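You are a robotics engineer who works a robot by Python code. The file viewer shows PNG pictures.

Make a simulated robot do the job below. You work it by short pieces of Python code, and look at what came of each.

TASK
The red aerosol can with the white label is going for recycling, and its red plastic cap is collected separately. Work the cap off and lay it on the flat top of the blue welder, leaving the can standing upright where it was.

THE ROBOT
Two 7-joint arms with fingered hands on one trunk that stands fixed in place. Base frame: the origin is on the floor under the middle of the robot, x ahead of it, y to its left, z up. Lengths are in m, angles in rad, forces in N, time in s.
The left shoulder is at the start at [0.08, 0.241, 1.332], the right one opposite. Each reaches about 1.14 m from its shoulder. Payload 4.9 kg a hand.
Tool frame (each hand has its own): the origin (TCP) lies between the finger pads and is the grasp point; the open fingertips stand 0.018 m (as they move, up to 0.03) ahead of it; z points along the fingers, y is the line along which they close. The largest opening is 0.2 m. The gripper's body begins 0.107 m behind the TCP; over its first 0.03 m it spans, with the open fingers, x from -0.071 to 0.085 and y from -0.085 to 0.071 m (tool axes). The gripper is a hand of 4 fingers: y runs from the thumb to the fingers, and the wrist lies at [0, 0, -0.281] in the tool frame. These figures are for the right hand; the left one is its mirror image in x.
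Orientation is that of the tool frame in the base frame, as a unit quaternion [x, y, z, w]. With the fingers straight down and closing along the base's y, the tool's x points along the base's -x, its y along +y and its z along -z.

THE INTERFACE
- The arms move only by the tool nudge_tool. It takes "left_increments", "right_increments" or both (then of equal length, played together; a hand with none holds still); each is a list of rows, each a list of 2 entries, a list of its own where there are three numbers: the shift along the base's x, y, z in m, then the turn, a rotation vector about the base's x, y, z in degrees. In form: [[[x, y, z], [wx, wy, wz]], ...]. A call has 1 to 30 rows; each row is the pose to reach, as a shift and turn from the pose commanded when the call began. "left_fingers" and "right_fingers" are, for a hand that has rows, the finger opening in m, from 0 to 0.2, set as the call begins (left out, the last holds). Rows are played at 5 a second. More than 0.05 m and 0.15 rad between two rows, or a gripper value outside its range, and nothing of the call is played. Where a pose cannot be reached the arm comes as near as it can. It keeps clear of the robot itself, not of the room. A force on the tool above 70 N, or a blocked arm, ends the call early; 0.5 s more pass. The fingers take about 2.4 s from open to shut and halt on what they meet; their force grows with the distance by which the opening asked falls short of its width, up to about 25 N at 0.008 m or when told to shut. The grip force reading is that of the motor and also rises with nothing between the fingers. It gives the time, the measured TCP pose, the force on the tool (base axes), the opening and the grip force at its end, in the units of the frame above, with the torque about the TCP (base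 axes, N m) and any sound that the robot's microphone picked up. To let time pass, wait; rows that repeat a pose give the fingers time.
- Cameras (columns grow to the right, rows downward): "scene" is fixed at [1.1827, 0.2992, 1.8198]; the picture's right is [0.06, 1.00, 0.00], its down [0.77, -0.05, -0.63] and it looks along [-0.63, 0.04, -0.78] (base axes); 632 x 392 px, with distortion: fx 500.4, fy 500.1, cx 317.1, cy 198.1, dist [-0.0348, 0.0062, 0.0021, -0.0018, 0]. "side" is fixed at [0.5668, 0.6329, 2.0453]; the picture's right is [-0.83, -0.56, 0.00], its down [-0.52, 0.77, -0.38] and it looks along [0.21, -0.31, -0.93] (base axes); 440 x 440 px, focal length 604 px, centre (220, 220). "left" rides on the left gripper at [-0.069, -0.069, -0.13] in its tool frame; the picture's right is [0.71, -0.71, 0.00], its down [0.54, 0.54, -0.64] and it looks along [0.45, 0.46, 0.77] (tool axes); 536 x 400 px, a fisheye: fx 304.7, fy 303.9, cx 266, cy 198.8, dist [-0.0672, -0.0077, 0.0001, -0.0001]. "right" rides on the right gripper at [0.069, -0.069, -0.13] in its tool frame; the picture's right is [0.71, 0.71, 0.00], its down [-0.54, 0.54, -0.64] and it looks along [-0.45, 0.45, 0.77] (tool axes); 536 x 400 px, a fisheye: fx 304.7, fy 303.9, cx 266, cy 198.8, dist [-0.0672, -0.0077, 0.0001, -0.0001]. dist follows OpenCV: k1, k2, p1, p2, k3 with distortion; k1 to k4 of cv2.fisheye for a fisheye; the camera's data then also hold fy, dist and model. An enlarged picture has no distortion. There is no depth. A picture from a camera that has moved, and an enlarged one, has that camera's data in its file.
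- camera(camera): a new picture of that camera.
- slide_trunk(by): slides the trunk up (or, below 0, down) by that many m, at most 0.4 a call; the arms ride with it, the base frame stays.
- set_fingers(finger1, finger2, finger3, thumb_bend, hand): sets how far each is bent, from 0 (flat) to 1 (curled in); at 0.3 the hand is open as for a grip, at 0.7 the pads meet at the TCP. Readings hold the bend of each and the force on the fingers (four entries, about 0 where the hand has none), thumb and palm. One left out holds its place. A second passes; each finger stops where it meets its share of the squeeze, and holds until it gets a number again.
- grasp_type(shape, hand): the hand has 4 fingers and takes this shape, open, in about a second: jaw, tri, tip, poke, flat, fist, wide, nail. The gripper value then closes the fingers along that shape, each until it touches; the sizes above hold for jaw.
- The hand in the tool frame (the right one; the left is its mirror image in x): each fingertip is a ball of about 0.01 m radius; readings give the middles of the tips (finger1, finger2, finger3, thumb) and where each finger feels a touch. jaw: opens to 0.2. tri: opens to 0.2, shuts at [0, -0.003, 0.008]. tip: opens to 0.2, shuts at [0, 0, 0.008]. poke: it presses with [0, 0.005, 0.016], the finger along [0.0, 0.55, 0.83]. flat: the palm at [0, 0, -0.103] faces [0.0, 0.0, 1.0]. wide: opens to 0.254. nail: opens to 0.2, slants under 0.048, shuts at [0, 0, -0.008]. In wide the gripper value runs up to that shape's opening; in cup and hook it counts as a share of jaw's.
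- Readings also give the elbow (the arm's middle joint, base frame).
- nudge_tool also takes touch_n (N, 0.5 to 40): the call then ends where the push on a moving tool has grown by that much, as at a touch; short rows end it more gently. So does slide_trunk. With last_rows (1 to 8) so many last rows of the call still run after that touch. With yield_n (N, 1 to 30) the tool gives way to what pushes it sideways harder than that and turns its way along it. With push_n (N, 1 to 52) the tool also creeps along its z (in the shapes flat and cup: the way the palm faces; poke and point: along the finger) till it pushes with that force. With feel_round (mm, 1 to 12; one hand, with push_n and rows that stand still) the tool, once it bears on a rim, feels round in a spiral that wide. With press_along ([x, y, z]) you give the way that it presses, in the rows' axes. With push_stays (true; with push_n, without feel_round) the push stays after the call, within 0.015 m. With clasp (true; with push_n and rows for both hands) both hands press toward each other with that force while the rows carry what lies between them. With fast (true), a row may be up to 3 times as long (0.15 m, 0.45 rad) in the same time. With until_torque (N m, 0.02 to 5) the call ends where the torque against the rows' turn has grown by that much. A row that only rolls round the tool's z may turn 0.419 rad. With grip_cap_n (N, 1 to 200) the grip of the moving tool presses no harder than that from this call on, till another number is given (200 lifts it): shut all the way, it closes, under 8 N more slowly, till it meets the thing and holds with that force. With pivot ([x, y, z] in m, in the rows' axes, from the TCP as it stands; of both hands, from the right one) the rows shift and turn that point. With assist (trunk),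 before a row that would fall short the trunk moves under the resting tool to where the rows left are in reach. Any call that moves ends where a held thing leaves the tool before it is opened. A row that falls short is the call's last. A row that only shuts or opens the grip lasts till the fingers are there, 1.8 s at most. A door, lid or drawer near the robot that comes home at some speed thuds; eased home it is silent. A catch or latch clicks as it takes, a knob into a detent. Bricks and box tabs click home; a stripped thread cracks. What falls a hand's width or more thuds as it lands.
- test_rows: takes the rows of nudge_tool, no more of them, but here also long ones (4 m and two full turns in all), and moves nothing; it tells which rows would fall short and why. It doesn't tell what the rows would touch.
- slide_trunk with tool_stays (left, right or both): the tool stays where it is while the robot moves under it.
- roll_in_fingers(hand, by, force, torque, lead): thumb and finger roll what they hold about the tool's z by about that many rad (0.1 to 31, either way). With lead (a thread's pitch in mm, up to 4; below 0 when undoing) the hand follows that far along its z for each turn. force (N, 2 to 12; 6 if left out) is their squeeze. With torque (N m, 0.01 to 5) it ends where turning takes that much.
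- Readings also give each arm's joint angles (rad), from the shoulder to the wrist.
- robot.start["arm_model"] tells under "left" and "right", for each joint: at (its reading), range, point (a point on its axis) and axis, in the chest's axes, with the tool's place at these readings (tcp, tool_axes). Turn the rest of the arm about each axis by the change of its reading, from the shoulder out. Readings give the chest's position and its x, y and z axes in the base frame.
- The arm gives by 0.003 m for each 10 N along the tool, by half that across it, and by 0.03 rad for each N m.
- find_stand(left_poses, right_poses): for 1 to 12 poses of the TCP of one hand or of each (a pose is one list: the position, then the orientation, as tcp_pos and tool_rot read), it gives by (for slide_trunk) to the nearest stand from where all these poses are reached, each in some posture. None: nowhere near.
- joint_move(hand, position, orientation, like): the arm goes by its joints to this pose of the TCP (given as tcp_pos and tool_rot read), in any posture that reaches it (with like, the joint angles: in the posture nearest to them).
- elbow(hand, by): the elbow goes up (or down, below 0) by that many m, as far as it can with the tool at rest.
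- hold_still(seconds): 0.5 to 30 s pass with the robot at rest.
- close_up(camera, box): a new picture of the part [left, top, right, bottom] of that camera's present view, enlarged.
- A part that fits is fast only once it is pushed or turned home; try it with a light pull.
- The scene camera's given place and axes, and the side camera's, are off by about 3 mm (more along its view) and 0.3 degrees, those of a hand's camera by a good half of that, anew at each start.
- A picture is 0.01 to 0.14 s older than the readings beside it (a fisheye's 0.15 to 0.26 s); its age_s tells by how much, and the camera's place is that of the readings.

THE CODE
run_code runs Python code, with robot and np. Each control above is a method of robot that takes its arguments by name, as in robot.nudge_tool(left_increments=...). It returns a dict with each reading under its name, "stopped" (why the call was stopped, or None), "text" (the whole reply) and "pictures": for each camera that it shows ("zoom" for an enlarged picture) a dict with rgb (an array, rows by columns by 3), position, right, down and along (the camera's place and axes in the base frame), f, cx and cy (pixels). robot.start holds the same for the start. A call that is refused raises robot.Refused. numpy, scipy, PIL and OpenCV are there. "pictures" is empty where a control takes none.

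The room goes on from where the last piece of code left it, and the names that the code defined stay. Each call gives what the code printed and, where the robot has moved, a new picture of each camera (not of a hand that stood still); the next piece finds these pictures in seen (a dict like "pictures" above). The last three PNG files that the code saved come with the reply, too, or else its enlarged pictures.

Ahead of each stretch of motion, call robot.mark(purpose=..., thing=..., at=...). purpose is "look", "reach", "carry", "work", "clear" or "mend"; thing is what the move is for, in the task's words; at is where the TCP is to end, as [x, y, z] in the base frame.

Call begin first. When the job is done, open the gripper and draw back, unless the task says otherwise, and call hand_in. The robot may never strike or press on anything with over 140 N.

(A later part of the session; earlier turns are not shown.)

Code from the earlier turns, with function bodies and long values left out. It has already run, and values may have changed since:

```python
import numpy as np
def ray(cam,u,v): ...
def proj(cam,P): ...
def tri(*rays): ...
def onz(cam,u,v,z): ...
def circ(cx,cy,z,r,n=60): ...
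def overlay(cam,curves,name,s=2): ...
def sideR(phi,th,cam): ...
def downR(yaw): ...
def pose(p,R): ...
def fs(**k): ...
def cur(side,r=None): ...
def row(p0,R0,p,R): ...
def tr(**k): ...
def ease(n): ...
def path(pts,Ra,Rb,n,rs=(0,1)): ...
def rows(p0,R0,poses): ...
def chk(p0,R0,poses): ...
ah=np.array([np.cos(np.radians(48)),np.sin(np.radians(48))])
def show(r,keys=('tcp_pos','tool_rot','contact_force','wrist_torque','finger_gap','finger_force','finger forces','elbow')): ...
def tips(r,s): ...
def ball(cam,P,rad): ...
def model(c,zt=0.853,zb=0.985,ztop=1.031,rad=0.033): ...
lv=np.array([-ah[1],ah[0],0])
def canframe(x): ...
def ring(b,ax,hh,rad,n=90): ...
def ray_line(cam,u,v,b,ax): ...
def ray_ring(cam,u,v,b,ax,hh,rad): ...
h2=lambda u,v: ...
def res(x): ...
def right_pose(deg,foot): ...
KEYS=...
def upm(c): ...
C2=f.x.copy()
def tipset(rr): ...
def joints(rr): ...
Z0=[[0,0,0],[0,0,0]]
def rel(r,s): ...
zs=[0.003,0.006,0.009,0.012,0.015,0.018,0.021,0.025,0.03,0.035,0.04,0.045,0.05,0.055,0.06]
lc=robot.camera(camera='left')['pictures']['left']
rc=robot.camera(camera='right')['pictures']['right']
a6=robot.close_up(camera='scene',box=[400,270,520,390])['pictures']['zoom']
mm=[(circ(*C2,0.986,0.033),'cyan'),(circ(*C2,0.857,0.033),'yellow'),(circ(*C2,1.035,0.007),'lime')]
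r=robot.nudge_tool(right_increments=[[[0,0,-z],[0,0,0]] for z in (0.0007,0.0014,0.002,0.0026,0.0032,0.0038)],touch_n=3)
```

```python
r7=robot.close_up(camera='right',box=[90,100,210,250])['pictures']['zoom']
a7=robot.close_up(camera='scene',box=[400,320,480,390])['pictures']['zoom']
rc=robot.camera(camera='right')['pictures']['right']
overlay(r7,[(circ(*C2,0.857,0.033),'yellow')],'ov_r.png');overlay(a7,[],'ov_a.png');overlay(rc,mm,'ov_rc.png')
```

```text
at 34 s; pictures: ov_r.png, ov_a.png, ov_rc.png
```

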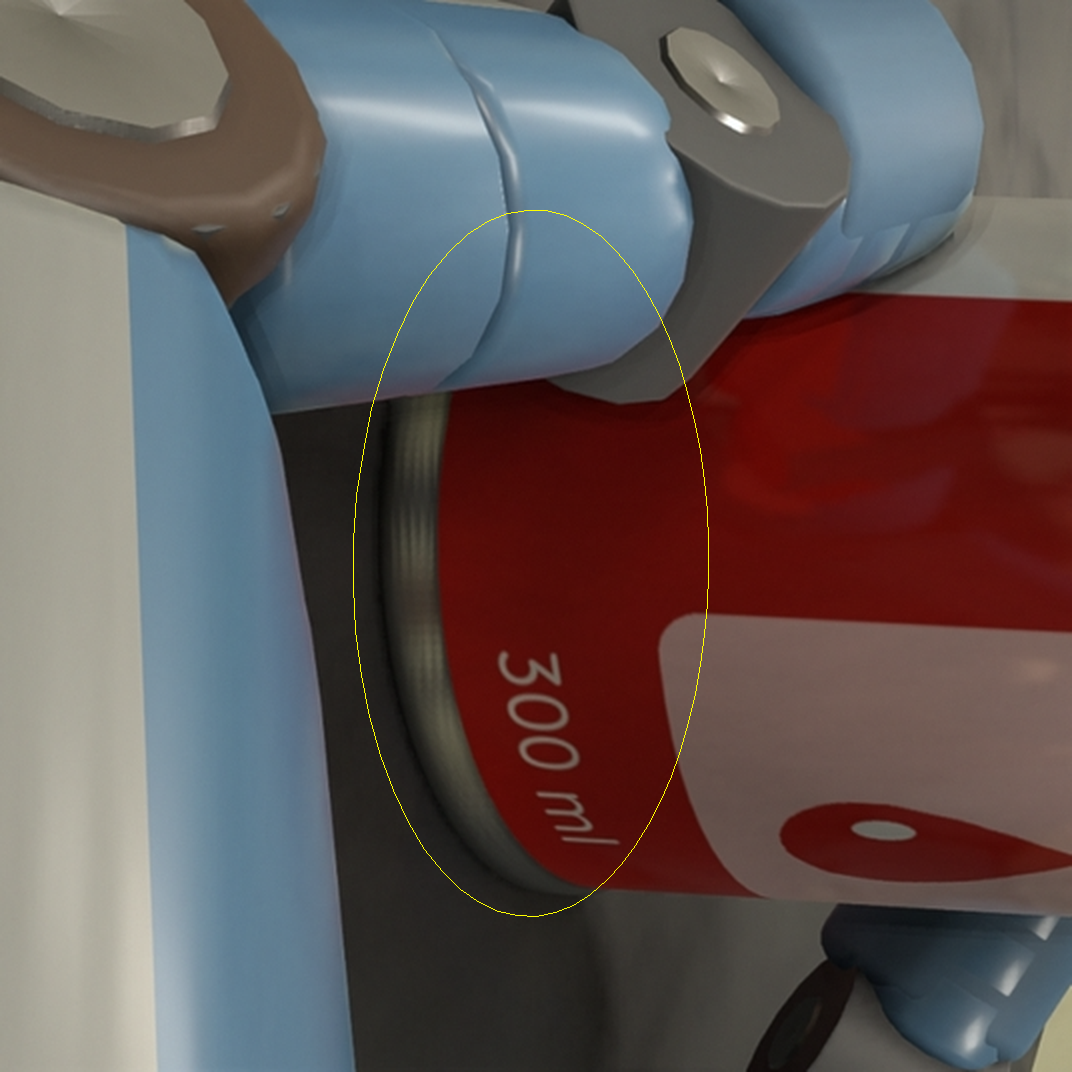

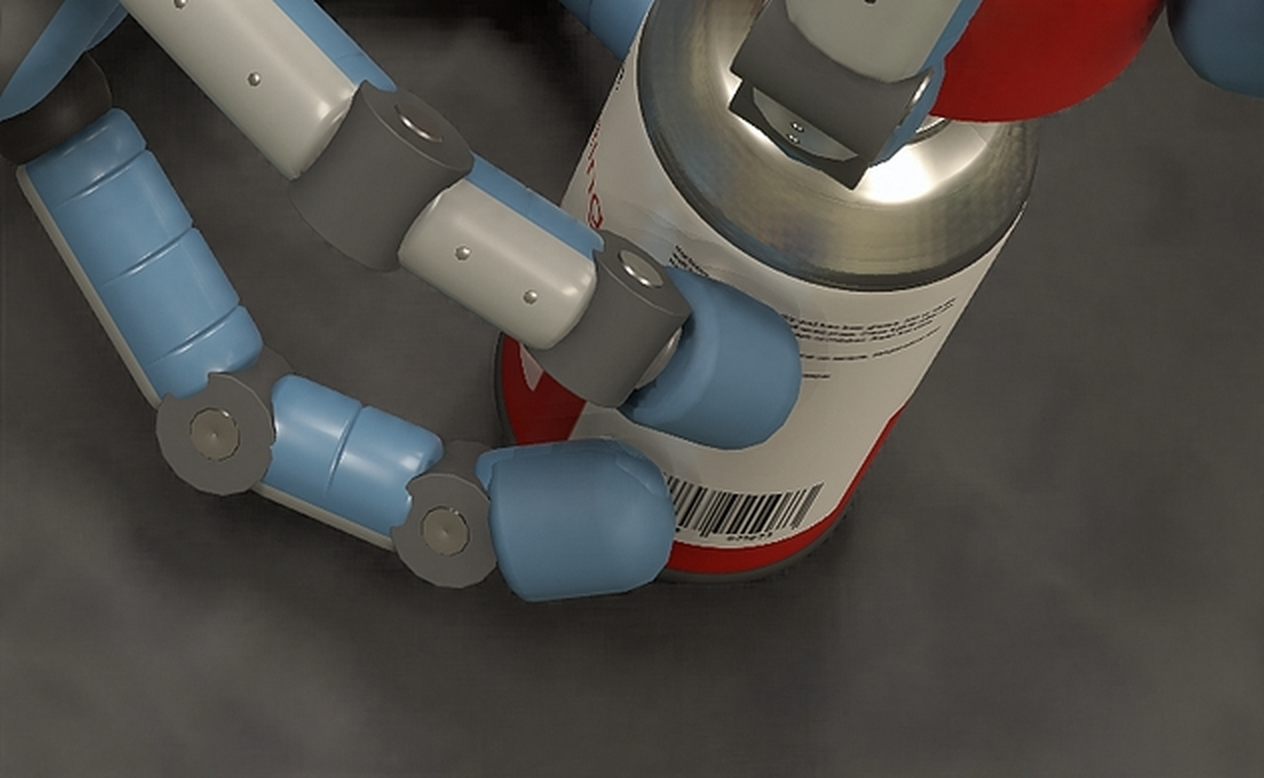

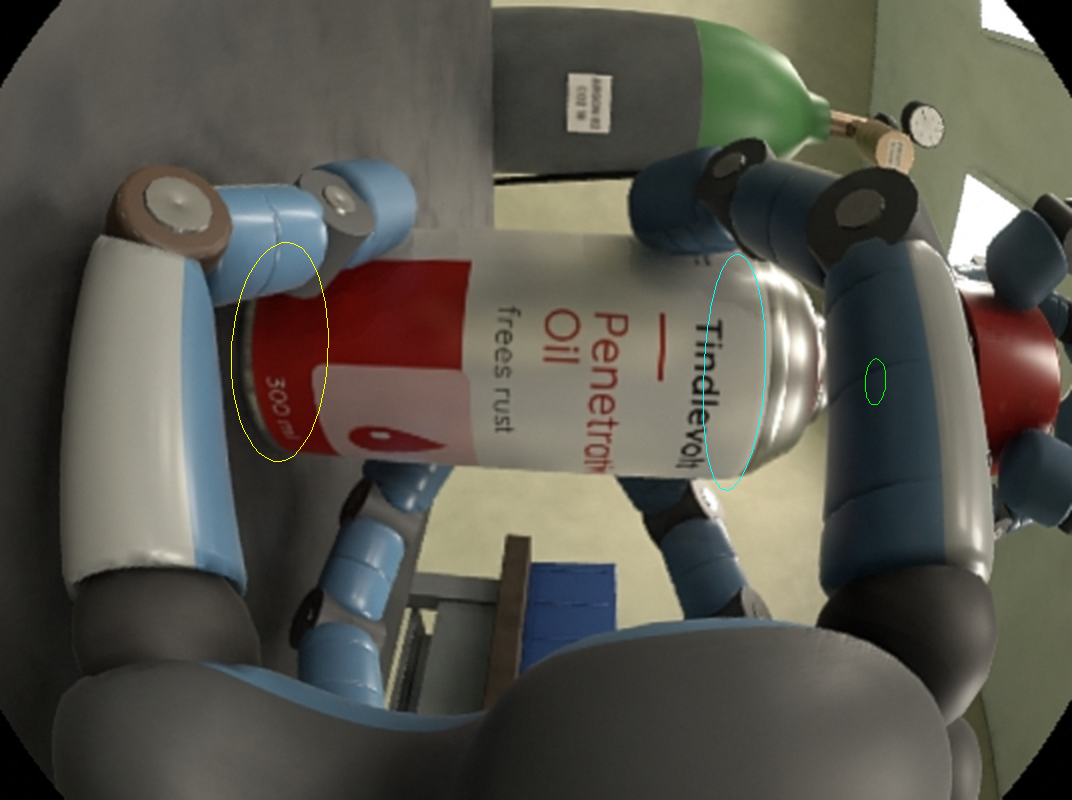

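```python
robot.mark(purpose='carry',thing='red aerosol can',at=[0.8163,0.5775,0.9295])
r=robot.nudge_tool(right_increments=[[[0,0,-z],[0,0,0]] for z in (0.0007,0.0014,0.002,0.0025)],touch_n=2.5)
show(r,KEYS)
```

```text
t 35.6 stopped stopped in row 4 (right hand): the force on the tool changed by as much as was asked; the commanded pose now lies on the row's line, as far along as the tool got
  left {'tcp_pos': [0.8199, 0.5823, 1.0853], 'tool_rot': [0.357, 0.934, -0.002, 0.001], 'contact_force': [0.1, 0.0, 0.2], 'mean force': None, 'wrist_torque': [-0.01, -0.02, -0.01], 'finger_gap': 0.0644, 'finger_force': 25.0, 'finger forces': [22.6, 19.5, 22.6, 0.0, 23.8, 0.0], 'fingertips': [[-0.0391, -0.0012, 0.0069], [-0.0001, 0.0383, 0.0072], [0.0387, -0.0014, 0.0072], [-0.0004, -0.039, 0.0066]], 'touch': [[-0.0326, -0.0026, 0.0065], [-0.0013, 0.0326, 0.0072], [0.0329, -0.0002, 0.0066], [0.0014, -0.0336, 0.0077]]}
  right {'tcp_pos': [0.8141, 0.579, 0.9302], 'tool_rot': [0.504, 0.533, 0.679, -0.018], 'contact_force': [0.2, 0.7, 1.3], 'mean force': None, 'wrist_torque': [0.0, 0.0, -0.01], 'finger_gap': 0.0918, 'finger_force': 25.1, 'finger forces': [26.4, 27.1, 28.4, 0.0, 28.4, 0.1], 'fingertips': [[0.0504, -0.0046, 0.007], [-0.0045, 0.0511, 0.006], [-0.0523, 0.0034, 0.0069], [0.0, -0.054, 0.0056]], 'touch': [[0.0457, 0.0009, 0.0052], [-0.0007, 0.0471, 0.0061], [-0.0479, -0.0001, 0.0064], [-0.0045, -0.049, 0.0066]]}
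at 36 s; pictures: scene, side
```

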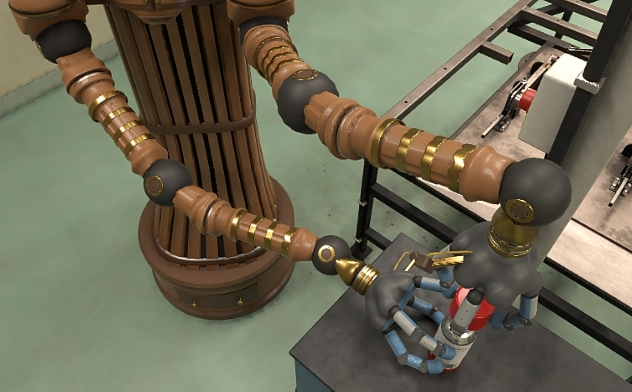

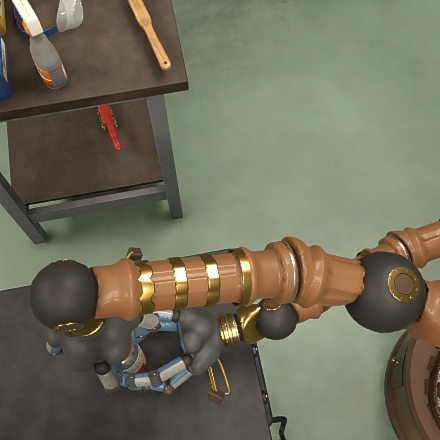

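```python
robot.mark(purpose='clear',thing='red aerosol can',at=r['right_tcp_pos'])
r=robot.nudge_tool(right_increments=[Z0]*2,right_fingers=0.113)
show(r,KEYS);print(rel(r,'right'))
pr,Rr=cur('right',r);pl,Rl=cur('left',r)
a3d=np.array([ah[0],ah[1],0])
endR=np.array([0.685,0.335,1.0]);PLACE=np.array([0.692,0.573])
n=22
PR=path([pr,pr-0.03*a3d+[0,0,0.008],pr-0.06*a3d+[0,0,0.015],pr-0.12*a3d-0.008*lv+[0,0,0.032],endR],Rr,Rr,14);PR+=[PR[-1]]*(n-14)
PL=[(pl,Rl)]*5+path([pl,[0.775,0.579,1.086],[0.725,0.575,1.062],[0.698,0.573,1.0],[0.692,0.573,0.95],[*PLACE,0.903]],Rl,Rl,n-5)
print(chk(pl,Rl,PL),chk(pr,Rr,PR))
for (p,R),(q,Q) in zip(PR,PL):
    J=p+R.apply(np.vstack([joints(0.067),[[0.069,-0.069,-0.13],[0,0,-0.14],[0,0,-0.2]]]));Lt=q+Q.apply(np.vstack([joints(0.04),[[-0.069,-0.069,-0.13],[0,0,0.035]]]))
    dl=[np.hypot(np.linalg.norm(x[:2]-C2),max(0,x[2]-1.035)) for x in Lt[:-1]]
    print(p.round(3),q.round(3),'R-can',np.round(np.linalg.norm(J[:8,:2]-C2,axis=1).min()-0.043,4),'LR',np.linalg.norm(J[:,None]-Lt[None],axis=2).min().round(3),'L-canaxis',round(min(dl),3))
print(tr(left_increments=rows(pl,Rl,PL),right_increments=rows(pr,Rr,PR)))
```

```text
t 37.1 stopped None
  left {'tcp_pos': [0.8198, 0.5821, 1.0856], 'tool_rot': [0.357, 0.934, -0.002, 0.001], 'contact_force': [0.5, 0.1, -0.5], 'mean force': [0.08, -0.02, -0.21], 'wrist_torque': [0.0, 0.0, 0.0], 'finger_gap': 0.0644, 'finger_force': 24.8, 'finger forces': [22.6, 19.5, 22.4, 0.0, 23.8, 0.1], 'fingertips': [[-0.0391, -0.0012, 0.0069], [-0.0001, 0.0383, 0.0072], [0.0387, -0.0014, 0.0072], [-0.0004, -0.039, 0.0066]], 'touch': [[-0.0325, -0.0025, 0.0073], [-0.0009, 0.0326, 0.0073], [0.0324, -0.0006, 0.0069], [0.0018, -0.0335, 0.0064]]}
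  right {'tcp_pos': [0.8138, 0.5782, 0.9315], 'tool_rot': [0.504, 0.533, 0.679, -0.019], 'contact_force': [0.3, 0.1, 4.1], 'mean force': [0.1, 0.1, 1.38], 'wrist_torque': [-0.01, 0.27, 0.01], 'finger_gap': 0.1171, 'finger_force': 0.1, 'finger forces': [0.1, 0.1, 0.0, 0.0, 3.9, 0.0], 'fingertips': [[0.0658, -0.0004, 0.0081], [-0.0004, 0.0668, 0.008], [-0.0659, 0.0002, 0.0088], [-0.0007, -0.0704, 0.0081]], 'touch': [None, None, None, [-0.0075, -0.0998, -0.0564]]}
[(0.0064, 0.0482, 0.977), (0.0066, -0.0462, 0.9777), (0.0003, -0.0454, 0.8845), (-0.0011, 0.0506, 0.8808)]
(np.float64(0.018289851495593354), 5.421010862427522e-19) (np.float64(0.02387839905806381), 0.0)
[0.809 0.573 0.934] [0.82  0.582 1.086] R-can 0.003 LR 0.084 L-canaxis 0.057
[0.798 0.56  0.938] [0.82  0.582 1.086] R-can 0.0062 LR 0.082 L-canaxis 0.057
[0.782 0.543 0.943] [0.82  0.582 1.086] R-can 0.018 LR 0.086 L-canaxis 0.057
[0.767 0.526 0.949] [0.82  0.582 1.086] R-can 0.0357 LR 0.097 L-canaxis 0.057
[0.754 0.507 0.956] [0.82  0.582 1.086] R-can 0.0551 LR 0.101 L-canaxis 0.057
[0.742 0.488 0.962] [0.815 0.582 1.086] R-can 0.0739 LR 0.104 L-canaxis 0.057
[0.731 0.467 0.969] [0.803 0.581 1.087] R-can 0.0934 LR 0.107 L-canaxis 0.054
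[0.721 0.446 0.975] [0.787 0.58  1.087] R-can 0.1133 LR 0.109 L-canaxis 0.052
[0.713 0.425 0.98 ] [0.769 0.579 1.085] R-can 0.1336 LR 0.113 L-canaxis 0.055
[0.705 0.403 0.985] [0.751 0.577 1.079] R-can 0.1542 LR 0.12 L-canaxis 0.06
[0.698 0.38  0.99 ] [0.735 0.576 1.071] R-can 0.1751 LR 0.129 L-canaxis 0.067
[0.692 0.358 0.995] [0.722 0.575 1.058] R-can 0.1961 LR 0.142 L-canaxis 0.075
[0.687 0.342 0.999] [0.712 0.574 1.043] R-can 0.2114 LR 0.148 L-canaxis 0.082
[0.685 0.335 1.   ] [0.705 0.573 1.026] R-can 0.2182 LR 0.148 L-canaxis 0.084
[0.685 0.335 1.   ] [0.7   0.573 1.009] R-can 0.2182 LR 0.144 L-canaxis 0.088
[0.685 0.335 1.   ] [0.696 0.573 0.991] R-can 0.2182 LR 0.133 L-canaxis 0.088
[0.685 0.335 1.   ] [0.694 0.573 0.973] R-can 0.2182 LR 0.123 L-canaxis 0.088
[0.685 0.335 1.   ] [0.692 0.573 0.954] R-can 0.2182 LR 0.115 L-canaxis 0.09
[0.685 0.335 1.   ] [0.692 0.573 0.936] R-can 0.2182 LR 0.11 L-canaxis 0.09
[0.685 0.335 1.   ] [0.692 0.573 0.919] R-can 0.2182 LR 0.108 L-canaxis 0.09
[0.685 0.335 1.   ] [0.692 0.573 0.908] R-can 0.2182 LR 0.109 L-canaxis 0.09
[0.685 0.335 1.   ] [0.692 0.573 0.903] R-can 0.2182 LR 0.109 L-canaxis 0.09
every row is in reach
left fingertips at the last pose, as now bent (base frame): [[0.721, 0.546, 0.896], [0.718, 0.601, 0.896], [0.663, 0.598, 0.896], [0.666, 0.543, 0.896]]
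right fingertips at the last pose, as now bent (base frame): [[0.659, 0.374, 1.044], [0.729, 0.311, 1.045], [0.724, 0.307, 0.952], [0.652, 0.371, 0.949]]
at 37 s; pictures: scene, right, side
```

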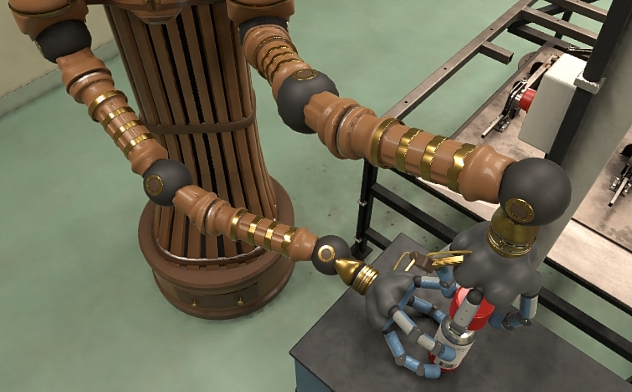

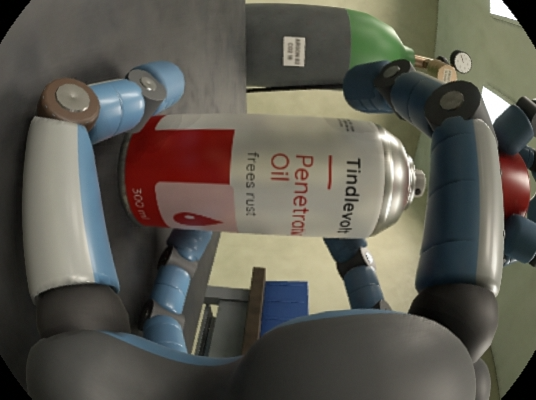

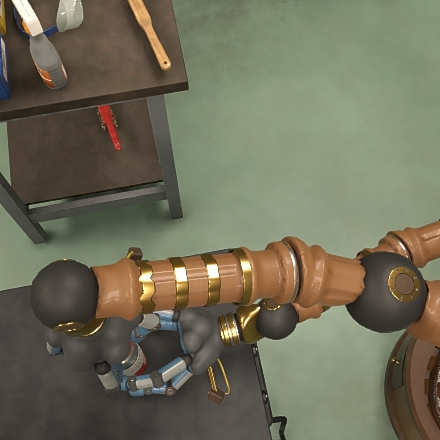

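```python
PR2=[(p+np.array([0,0,0.003*max(0,1-i/6)]),R) for i,(p,R) in enumerate(PR)]
PR2[0]=(pr-0.003*a3d+[0,0,0.005],Rr)
robot.mark(purpose='carry',thing='red plastic cap',at=[float(PLACE[0]),float(PLACE[1]),0.893])
r=robot.nudge_tool(left_increments=rows(pl,Rl,PL),right_increments=rows(pr,Rr,PR2))
show(r,KEYS+('elbow',))
```

```text
t 42.6 stopped None
  left {'tcp_pos': [0.6932, 0.5722, 0.9036], 'tool_rot': [0.357, 0.934, -0.002, 0.001], 'contact_force': [-0.3, -0.4, -0.7], 'mean force': None, 'wrist_torque': [0.03, 0.02, -0.06], 'finger_gap': 0.0643, 'finger_force': 25.0, 'finger forces': [22.5, 18.9, 21.9, 0.0, 24.2, 0.1], 'fingertips': [[-0.0391, -0.0012, 0.0069], [-0.0001, 0.0383, 0.0072], [0.0387, -0.0014, 0.0072], [-0.0004, -0.039, 0.0066]], 'touch': [[-0.0333, -0.0017, 0.0076], [-0.0006, 0.032, 0.0073], [0.0328, -0.0006, 0.0066], [0.0013, -0.0341, 0.0065]], 'elbow': [0.5245, 0.1915, 1.1637]}
  right {'tcp_pos': [0.6865, 0.3349, 0.9995], 'tool_rot': [0.503, 0.533, 0.68, -0.018], 'contact_force': [-0.2, 0.0, 0.2], 'mean force': None, 'wrist_torque': [0.0, 0.01, 0.01], 'finger_gap': 0.1136, 'finger_force': 0.0, 'finger forces': [0.0, 0.0, 0.0, 0.0, 0.1, 0.0], 'fingertips': [[0.0658, -0.0004, 0.0081], [-0.0004, 0.0668, 0.008], [-0.0659, 0.0002, 0.0088], [-0.0009, -0.066, 0.0078]], 'touch': None, 'elbow': [0.4061, -0.2225, 0.8195]}
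at 43 s; pictures: scene, right, left, side
```

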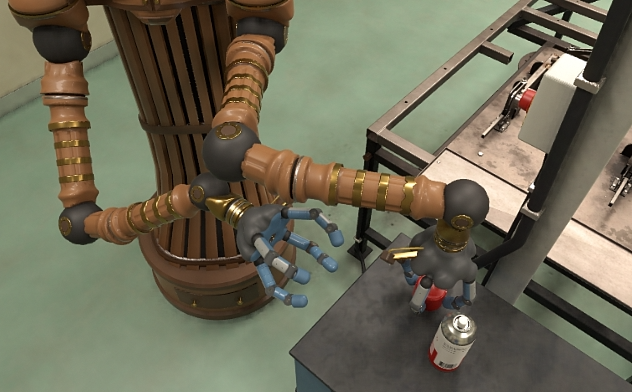

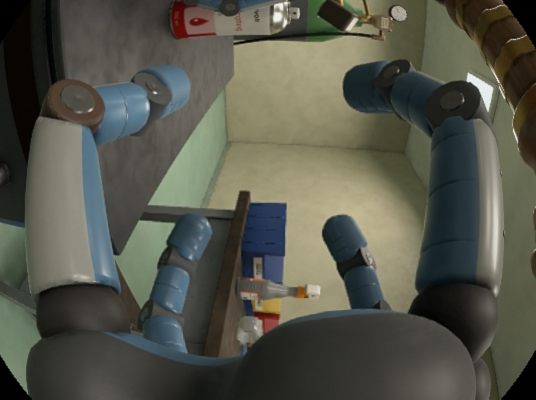

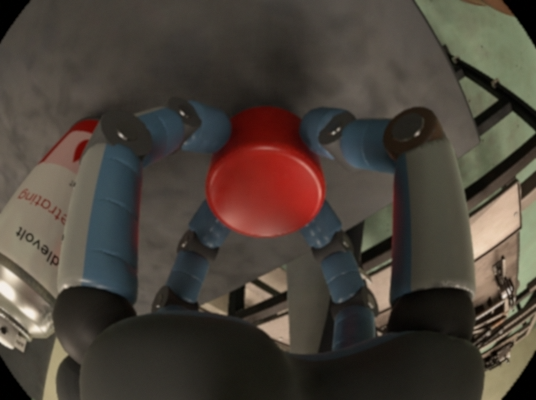

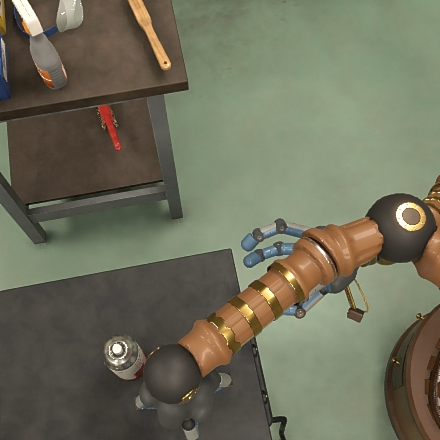

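```python
robot.mark(purpose='carry',thing='red plastic cap',at=[float(PLACE[0]),float(PLACE[1]),0.892])
r=robot.nudge_tool(left_increments=[[[0,0,-z],[0,0,0]] for z in (0.003,0.006,0.008,0.0095,0.011,0.0125,0.014,0.0155,0.017,0.0185)],touch_n=2.5)
show(r,KEYS)
```

```text
t 44.4 stopped stopped in row 6 (left hand): the force on the tool changed by as much as was asked; the commanded pose now lies on the row's line, as far along as the tool got
  left {'tcp_pos': [0.6933, 0.5736, 0.8928], 'tool_rot': [0.357, 0.934, -0.002, 0.002], 'contact_force': [0.2, -0.9, 1.6], 'mean force': None, 'wrist_torque': [-0.03, 0.01, 0.02], 'finger_gap': 0.0645, 'finger_force': 25.1, 'finger forces': [22.4, 18.7, 22.8, 0.1, 24.1, 0.1], 'fingertips': [[-0.0391, -0.0012, 0.0069], [-0.0001, 0.0383, 0.0072], [0.0387, -0.0014, 0.0072], [-0.0004, -0.039, 0.0066]], 'touch': [[-0.0339, -0.002, 0.0073], [-0.0005, 0.0321, 0.0077], [0.0331, -0.0006, 0.0062], [0.0005, -0.0344, 0.0071]]}
  right {'tcp_pos': [0.6866, 0.3348, 0.9991], 'tool_rot': [0.503, 0.533, 0.68, -0.018], 'contact_force': [-0.2, 0.7, -0.2], 'mean force': None, 'wrist_torque': [0.0, 0.01, -0.01], 'finger_gap': 0.1136, 'finger_force': 0.1, 'finger forces': [0.0, 0.0, 0.0, 0.1, 0.0, 0.0], 'fingertips': [[0.0658, -0.0004, 0.0081], [-0.0004, 0.0668, 0.008], [-0.0659, 0.0002, 0.0088], [-0.0009, -0.066, 0.0078]], 'touch': None}
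at 44 s; pictures: scene, left, side
```

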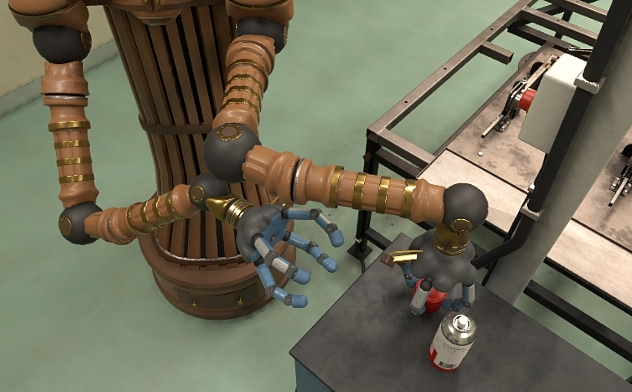

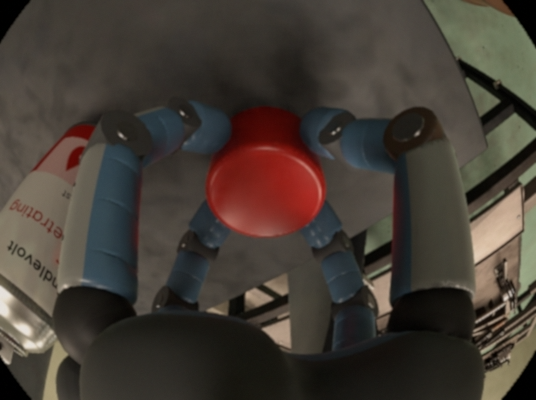

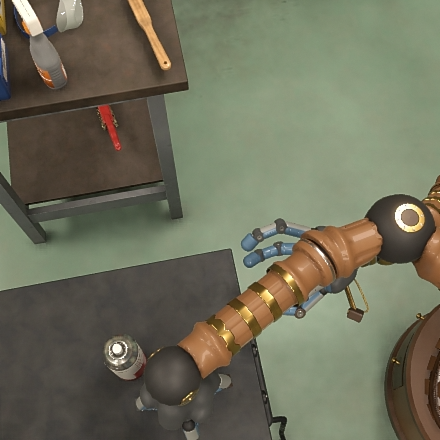

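```python
endL=np.array([0.675,0.54,1.09])
robot.mark(purpose='clear',thing='red plastic cap',at=[float(x) for x in endL])
r=robot.nudge_tool(left_increments=[Z0]*2,left_fingers=0.1)
show(r,('tcp_pos','contact_force','finger_gap','finger forces'))
assert max(r['left_finger forces'])<1
pl,Rl=cur('left',r)
PL=path([pl,pl+[0,0,0.04],pl+[-0.002,-0.003,0.08],endL],Rl,Rl,10)
t=tr(left_increments=rows(pl,Rl,PL));print(t);assert t.startswith('every')
r=robot.nudge_tool(left_increments=rows(pl,Rl,PL))
show(r)
a8=robot.close_up(camera='scene',box=[385,260,515,390])['pictures']['zoom']
b8=robot.close_up(camera='side',box=[70,305,170,405])['pictures']['zoom']
lc=robot.camera(camera='left')['pictures']['left']
overlay(a8,[],'fin_a.png')
overlay(b8,[(circ(0.8186,0.576,0.853,0.033),'yellow')],'fin_b.png')
overlay(lc,[(circ(0.8207,0.584,0.857,0.033),'yellow'),(circ(0.8207,0.584,0.986,0.033),'cyan'),(circ(0.693,0.573,0.903,0.029),'lime')],'fin_l.png')
```

```text
t 46.0 stopped None
  left {'tcp_pos': [0.6933, 0.5736, 0.8925], 'contact_force': [-0.4, 0.0, -0.2], 'finger_gap': 0.1013, 'finger forces': [0.0, 0.0, 0.0, 0.1, 0.0, 0.0]}
  right {'tcp_pos': [0.6866, 0.3348, 0.9992], 'contact_force': [-0.7, 0.7, -0.6], 'finger_gap': 0.1136, 'finger forces': [0.0, 0.0, 0.0, 0.1, 0.1, 0.0]}
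every row is in reach
left fingertips at the last pose, as now bent (base frame): [[0.719, 0.499, 1.083], [0.714, 0.584, 1.082], [0.63, 0.578, 1.082], [0.634, 0.494, 1.082]]
t 48.5 stopped None
  left {'tcp_pos': [0.6753, 0.5392, 1.0914], 'tool_rot': [0.357, 0.934, -0.002, 0.001], 'contact_force': [1.4, -0.6, -0.2], 'wrist_torque': [-0.01, -0.01, -0.02], 'finger_gap': 0.1009, 'finger_force': 0.1, 'finger forces': [0.0, 0.0, 0.0, 0.0, 0.0, 0.0], 'elbow': [0.5042, 0.1743, 1.2624]}
  right {'tcp_pos': [0.6866, 0.3348, 0.9991], 'tool_rot': [0.503, 0.533, 0.68, -0.018], 'contact_force': [-0.4, 0.2, 0.0], 'wrist_torque': [0.01, 0.02, 0.01], 'finger_gap': 0.1136, 'finger_force': 0.0, 'finger forces': [0.0, 0.0, 0.0, 0.1, 0.1, 0.0], 'elbow': [0.4061, -0.2225, 0.8195]}
at 48 s; pictures: scene, left, side, fin_a.png, fin_b.png, fin_l.png
```

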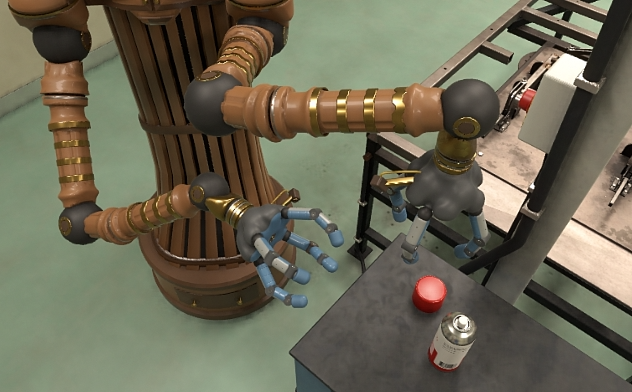

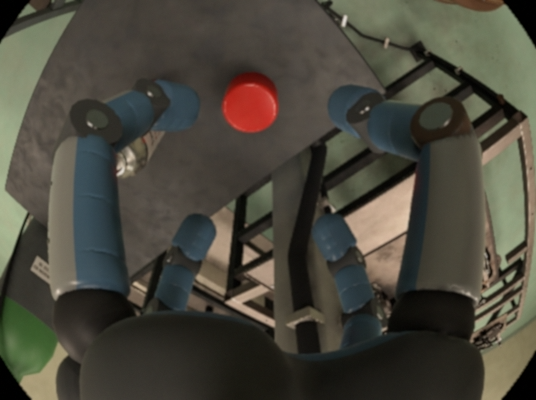

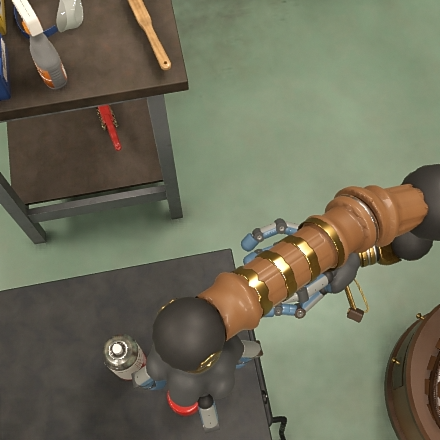

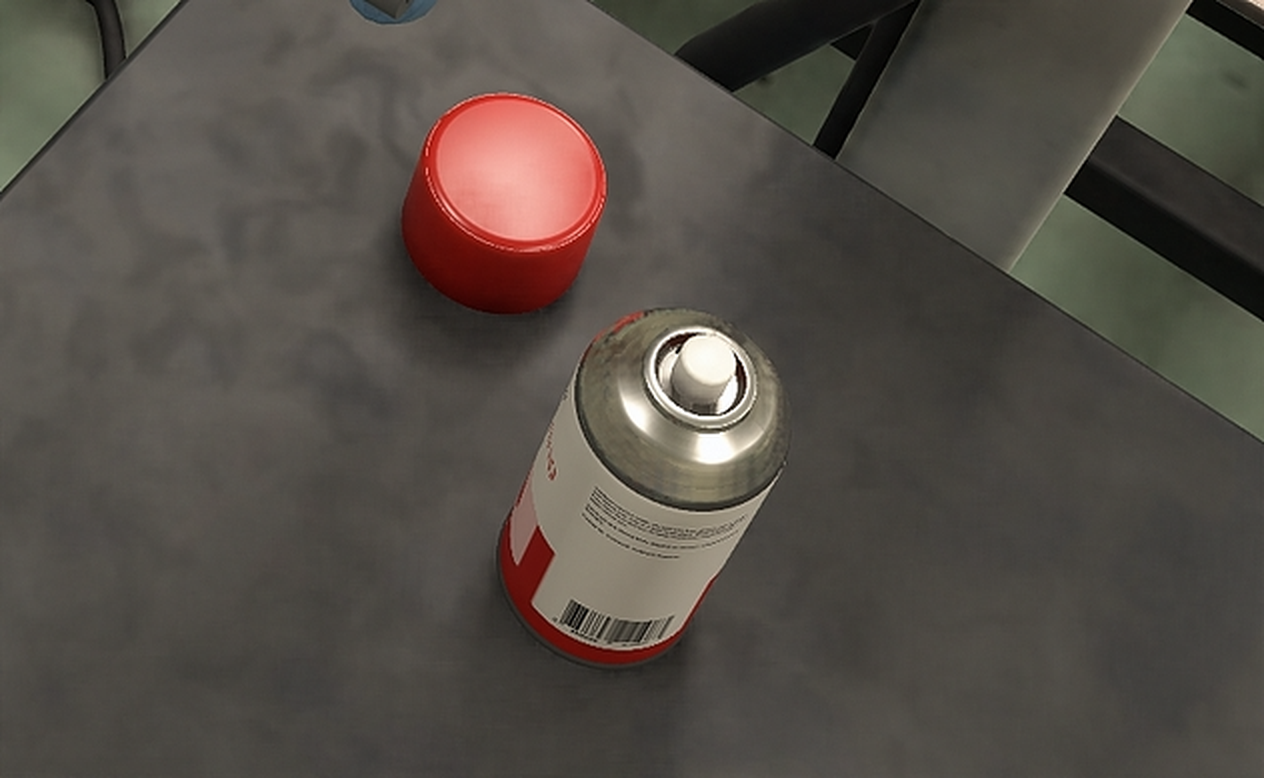

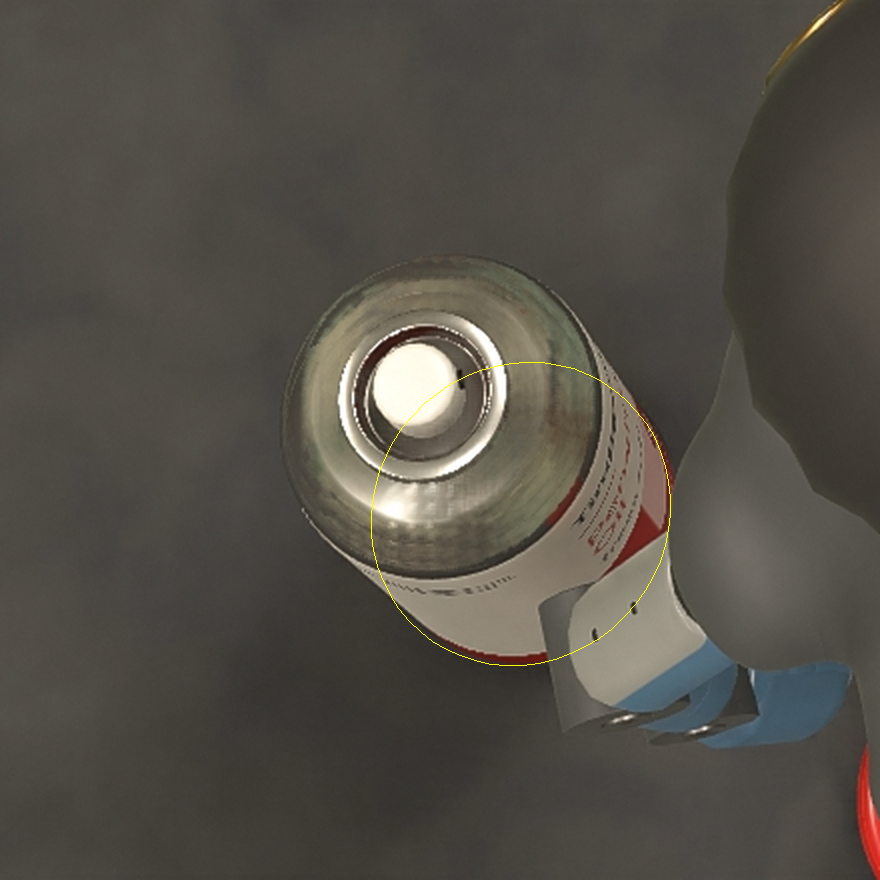

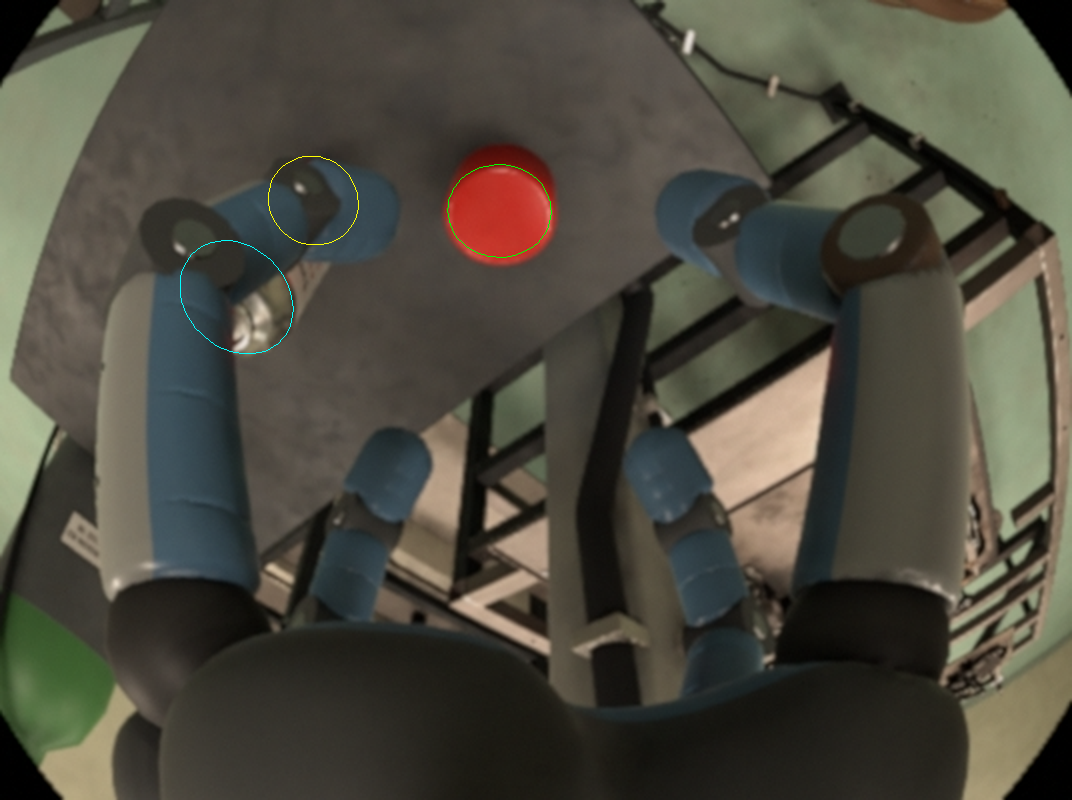

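Request:
hand_in()

```text
Handed in.
```

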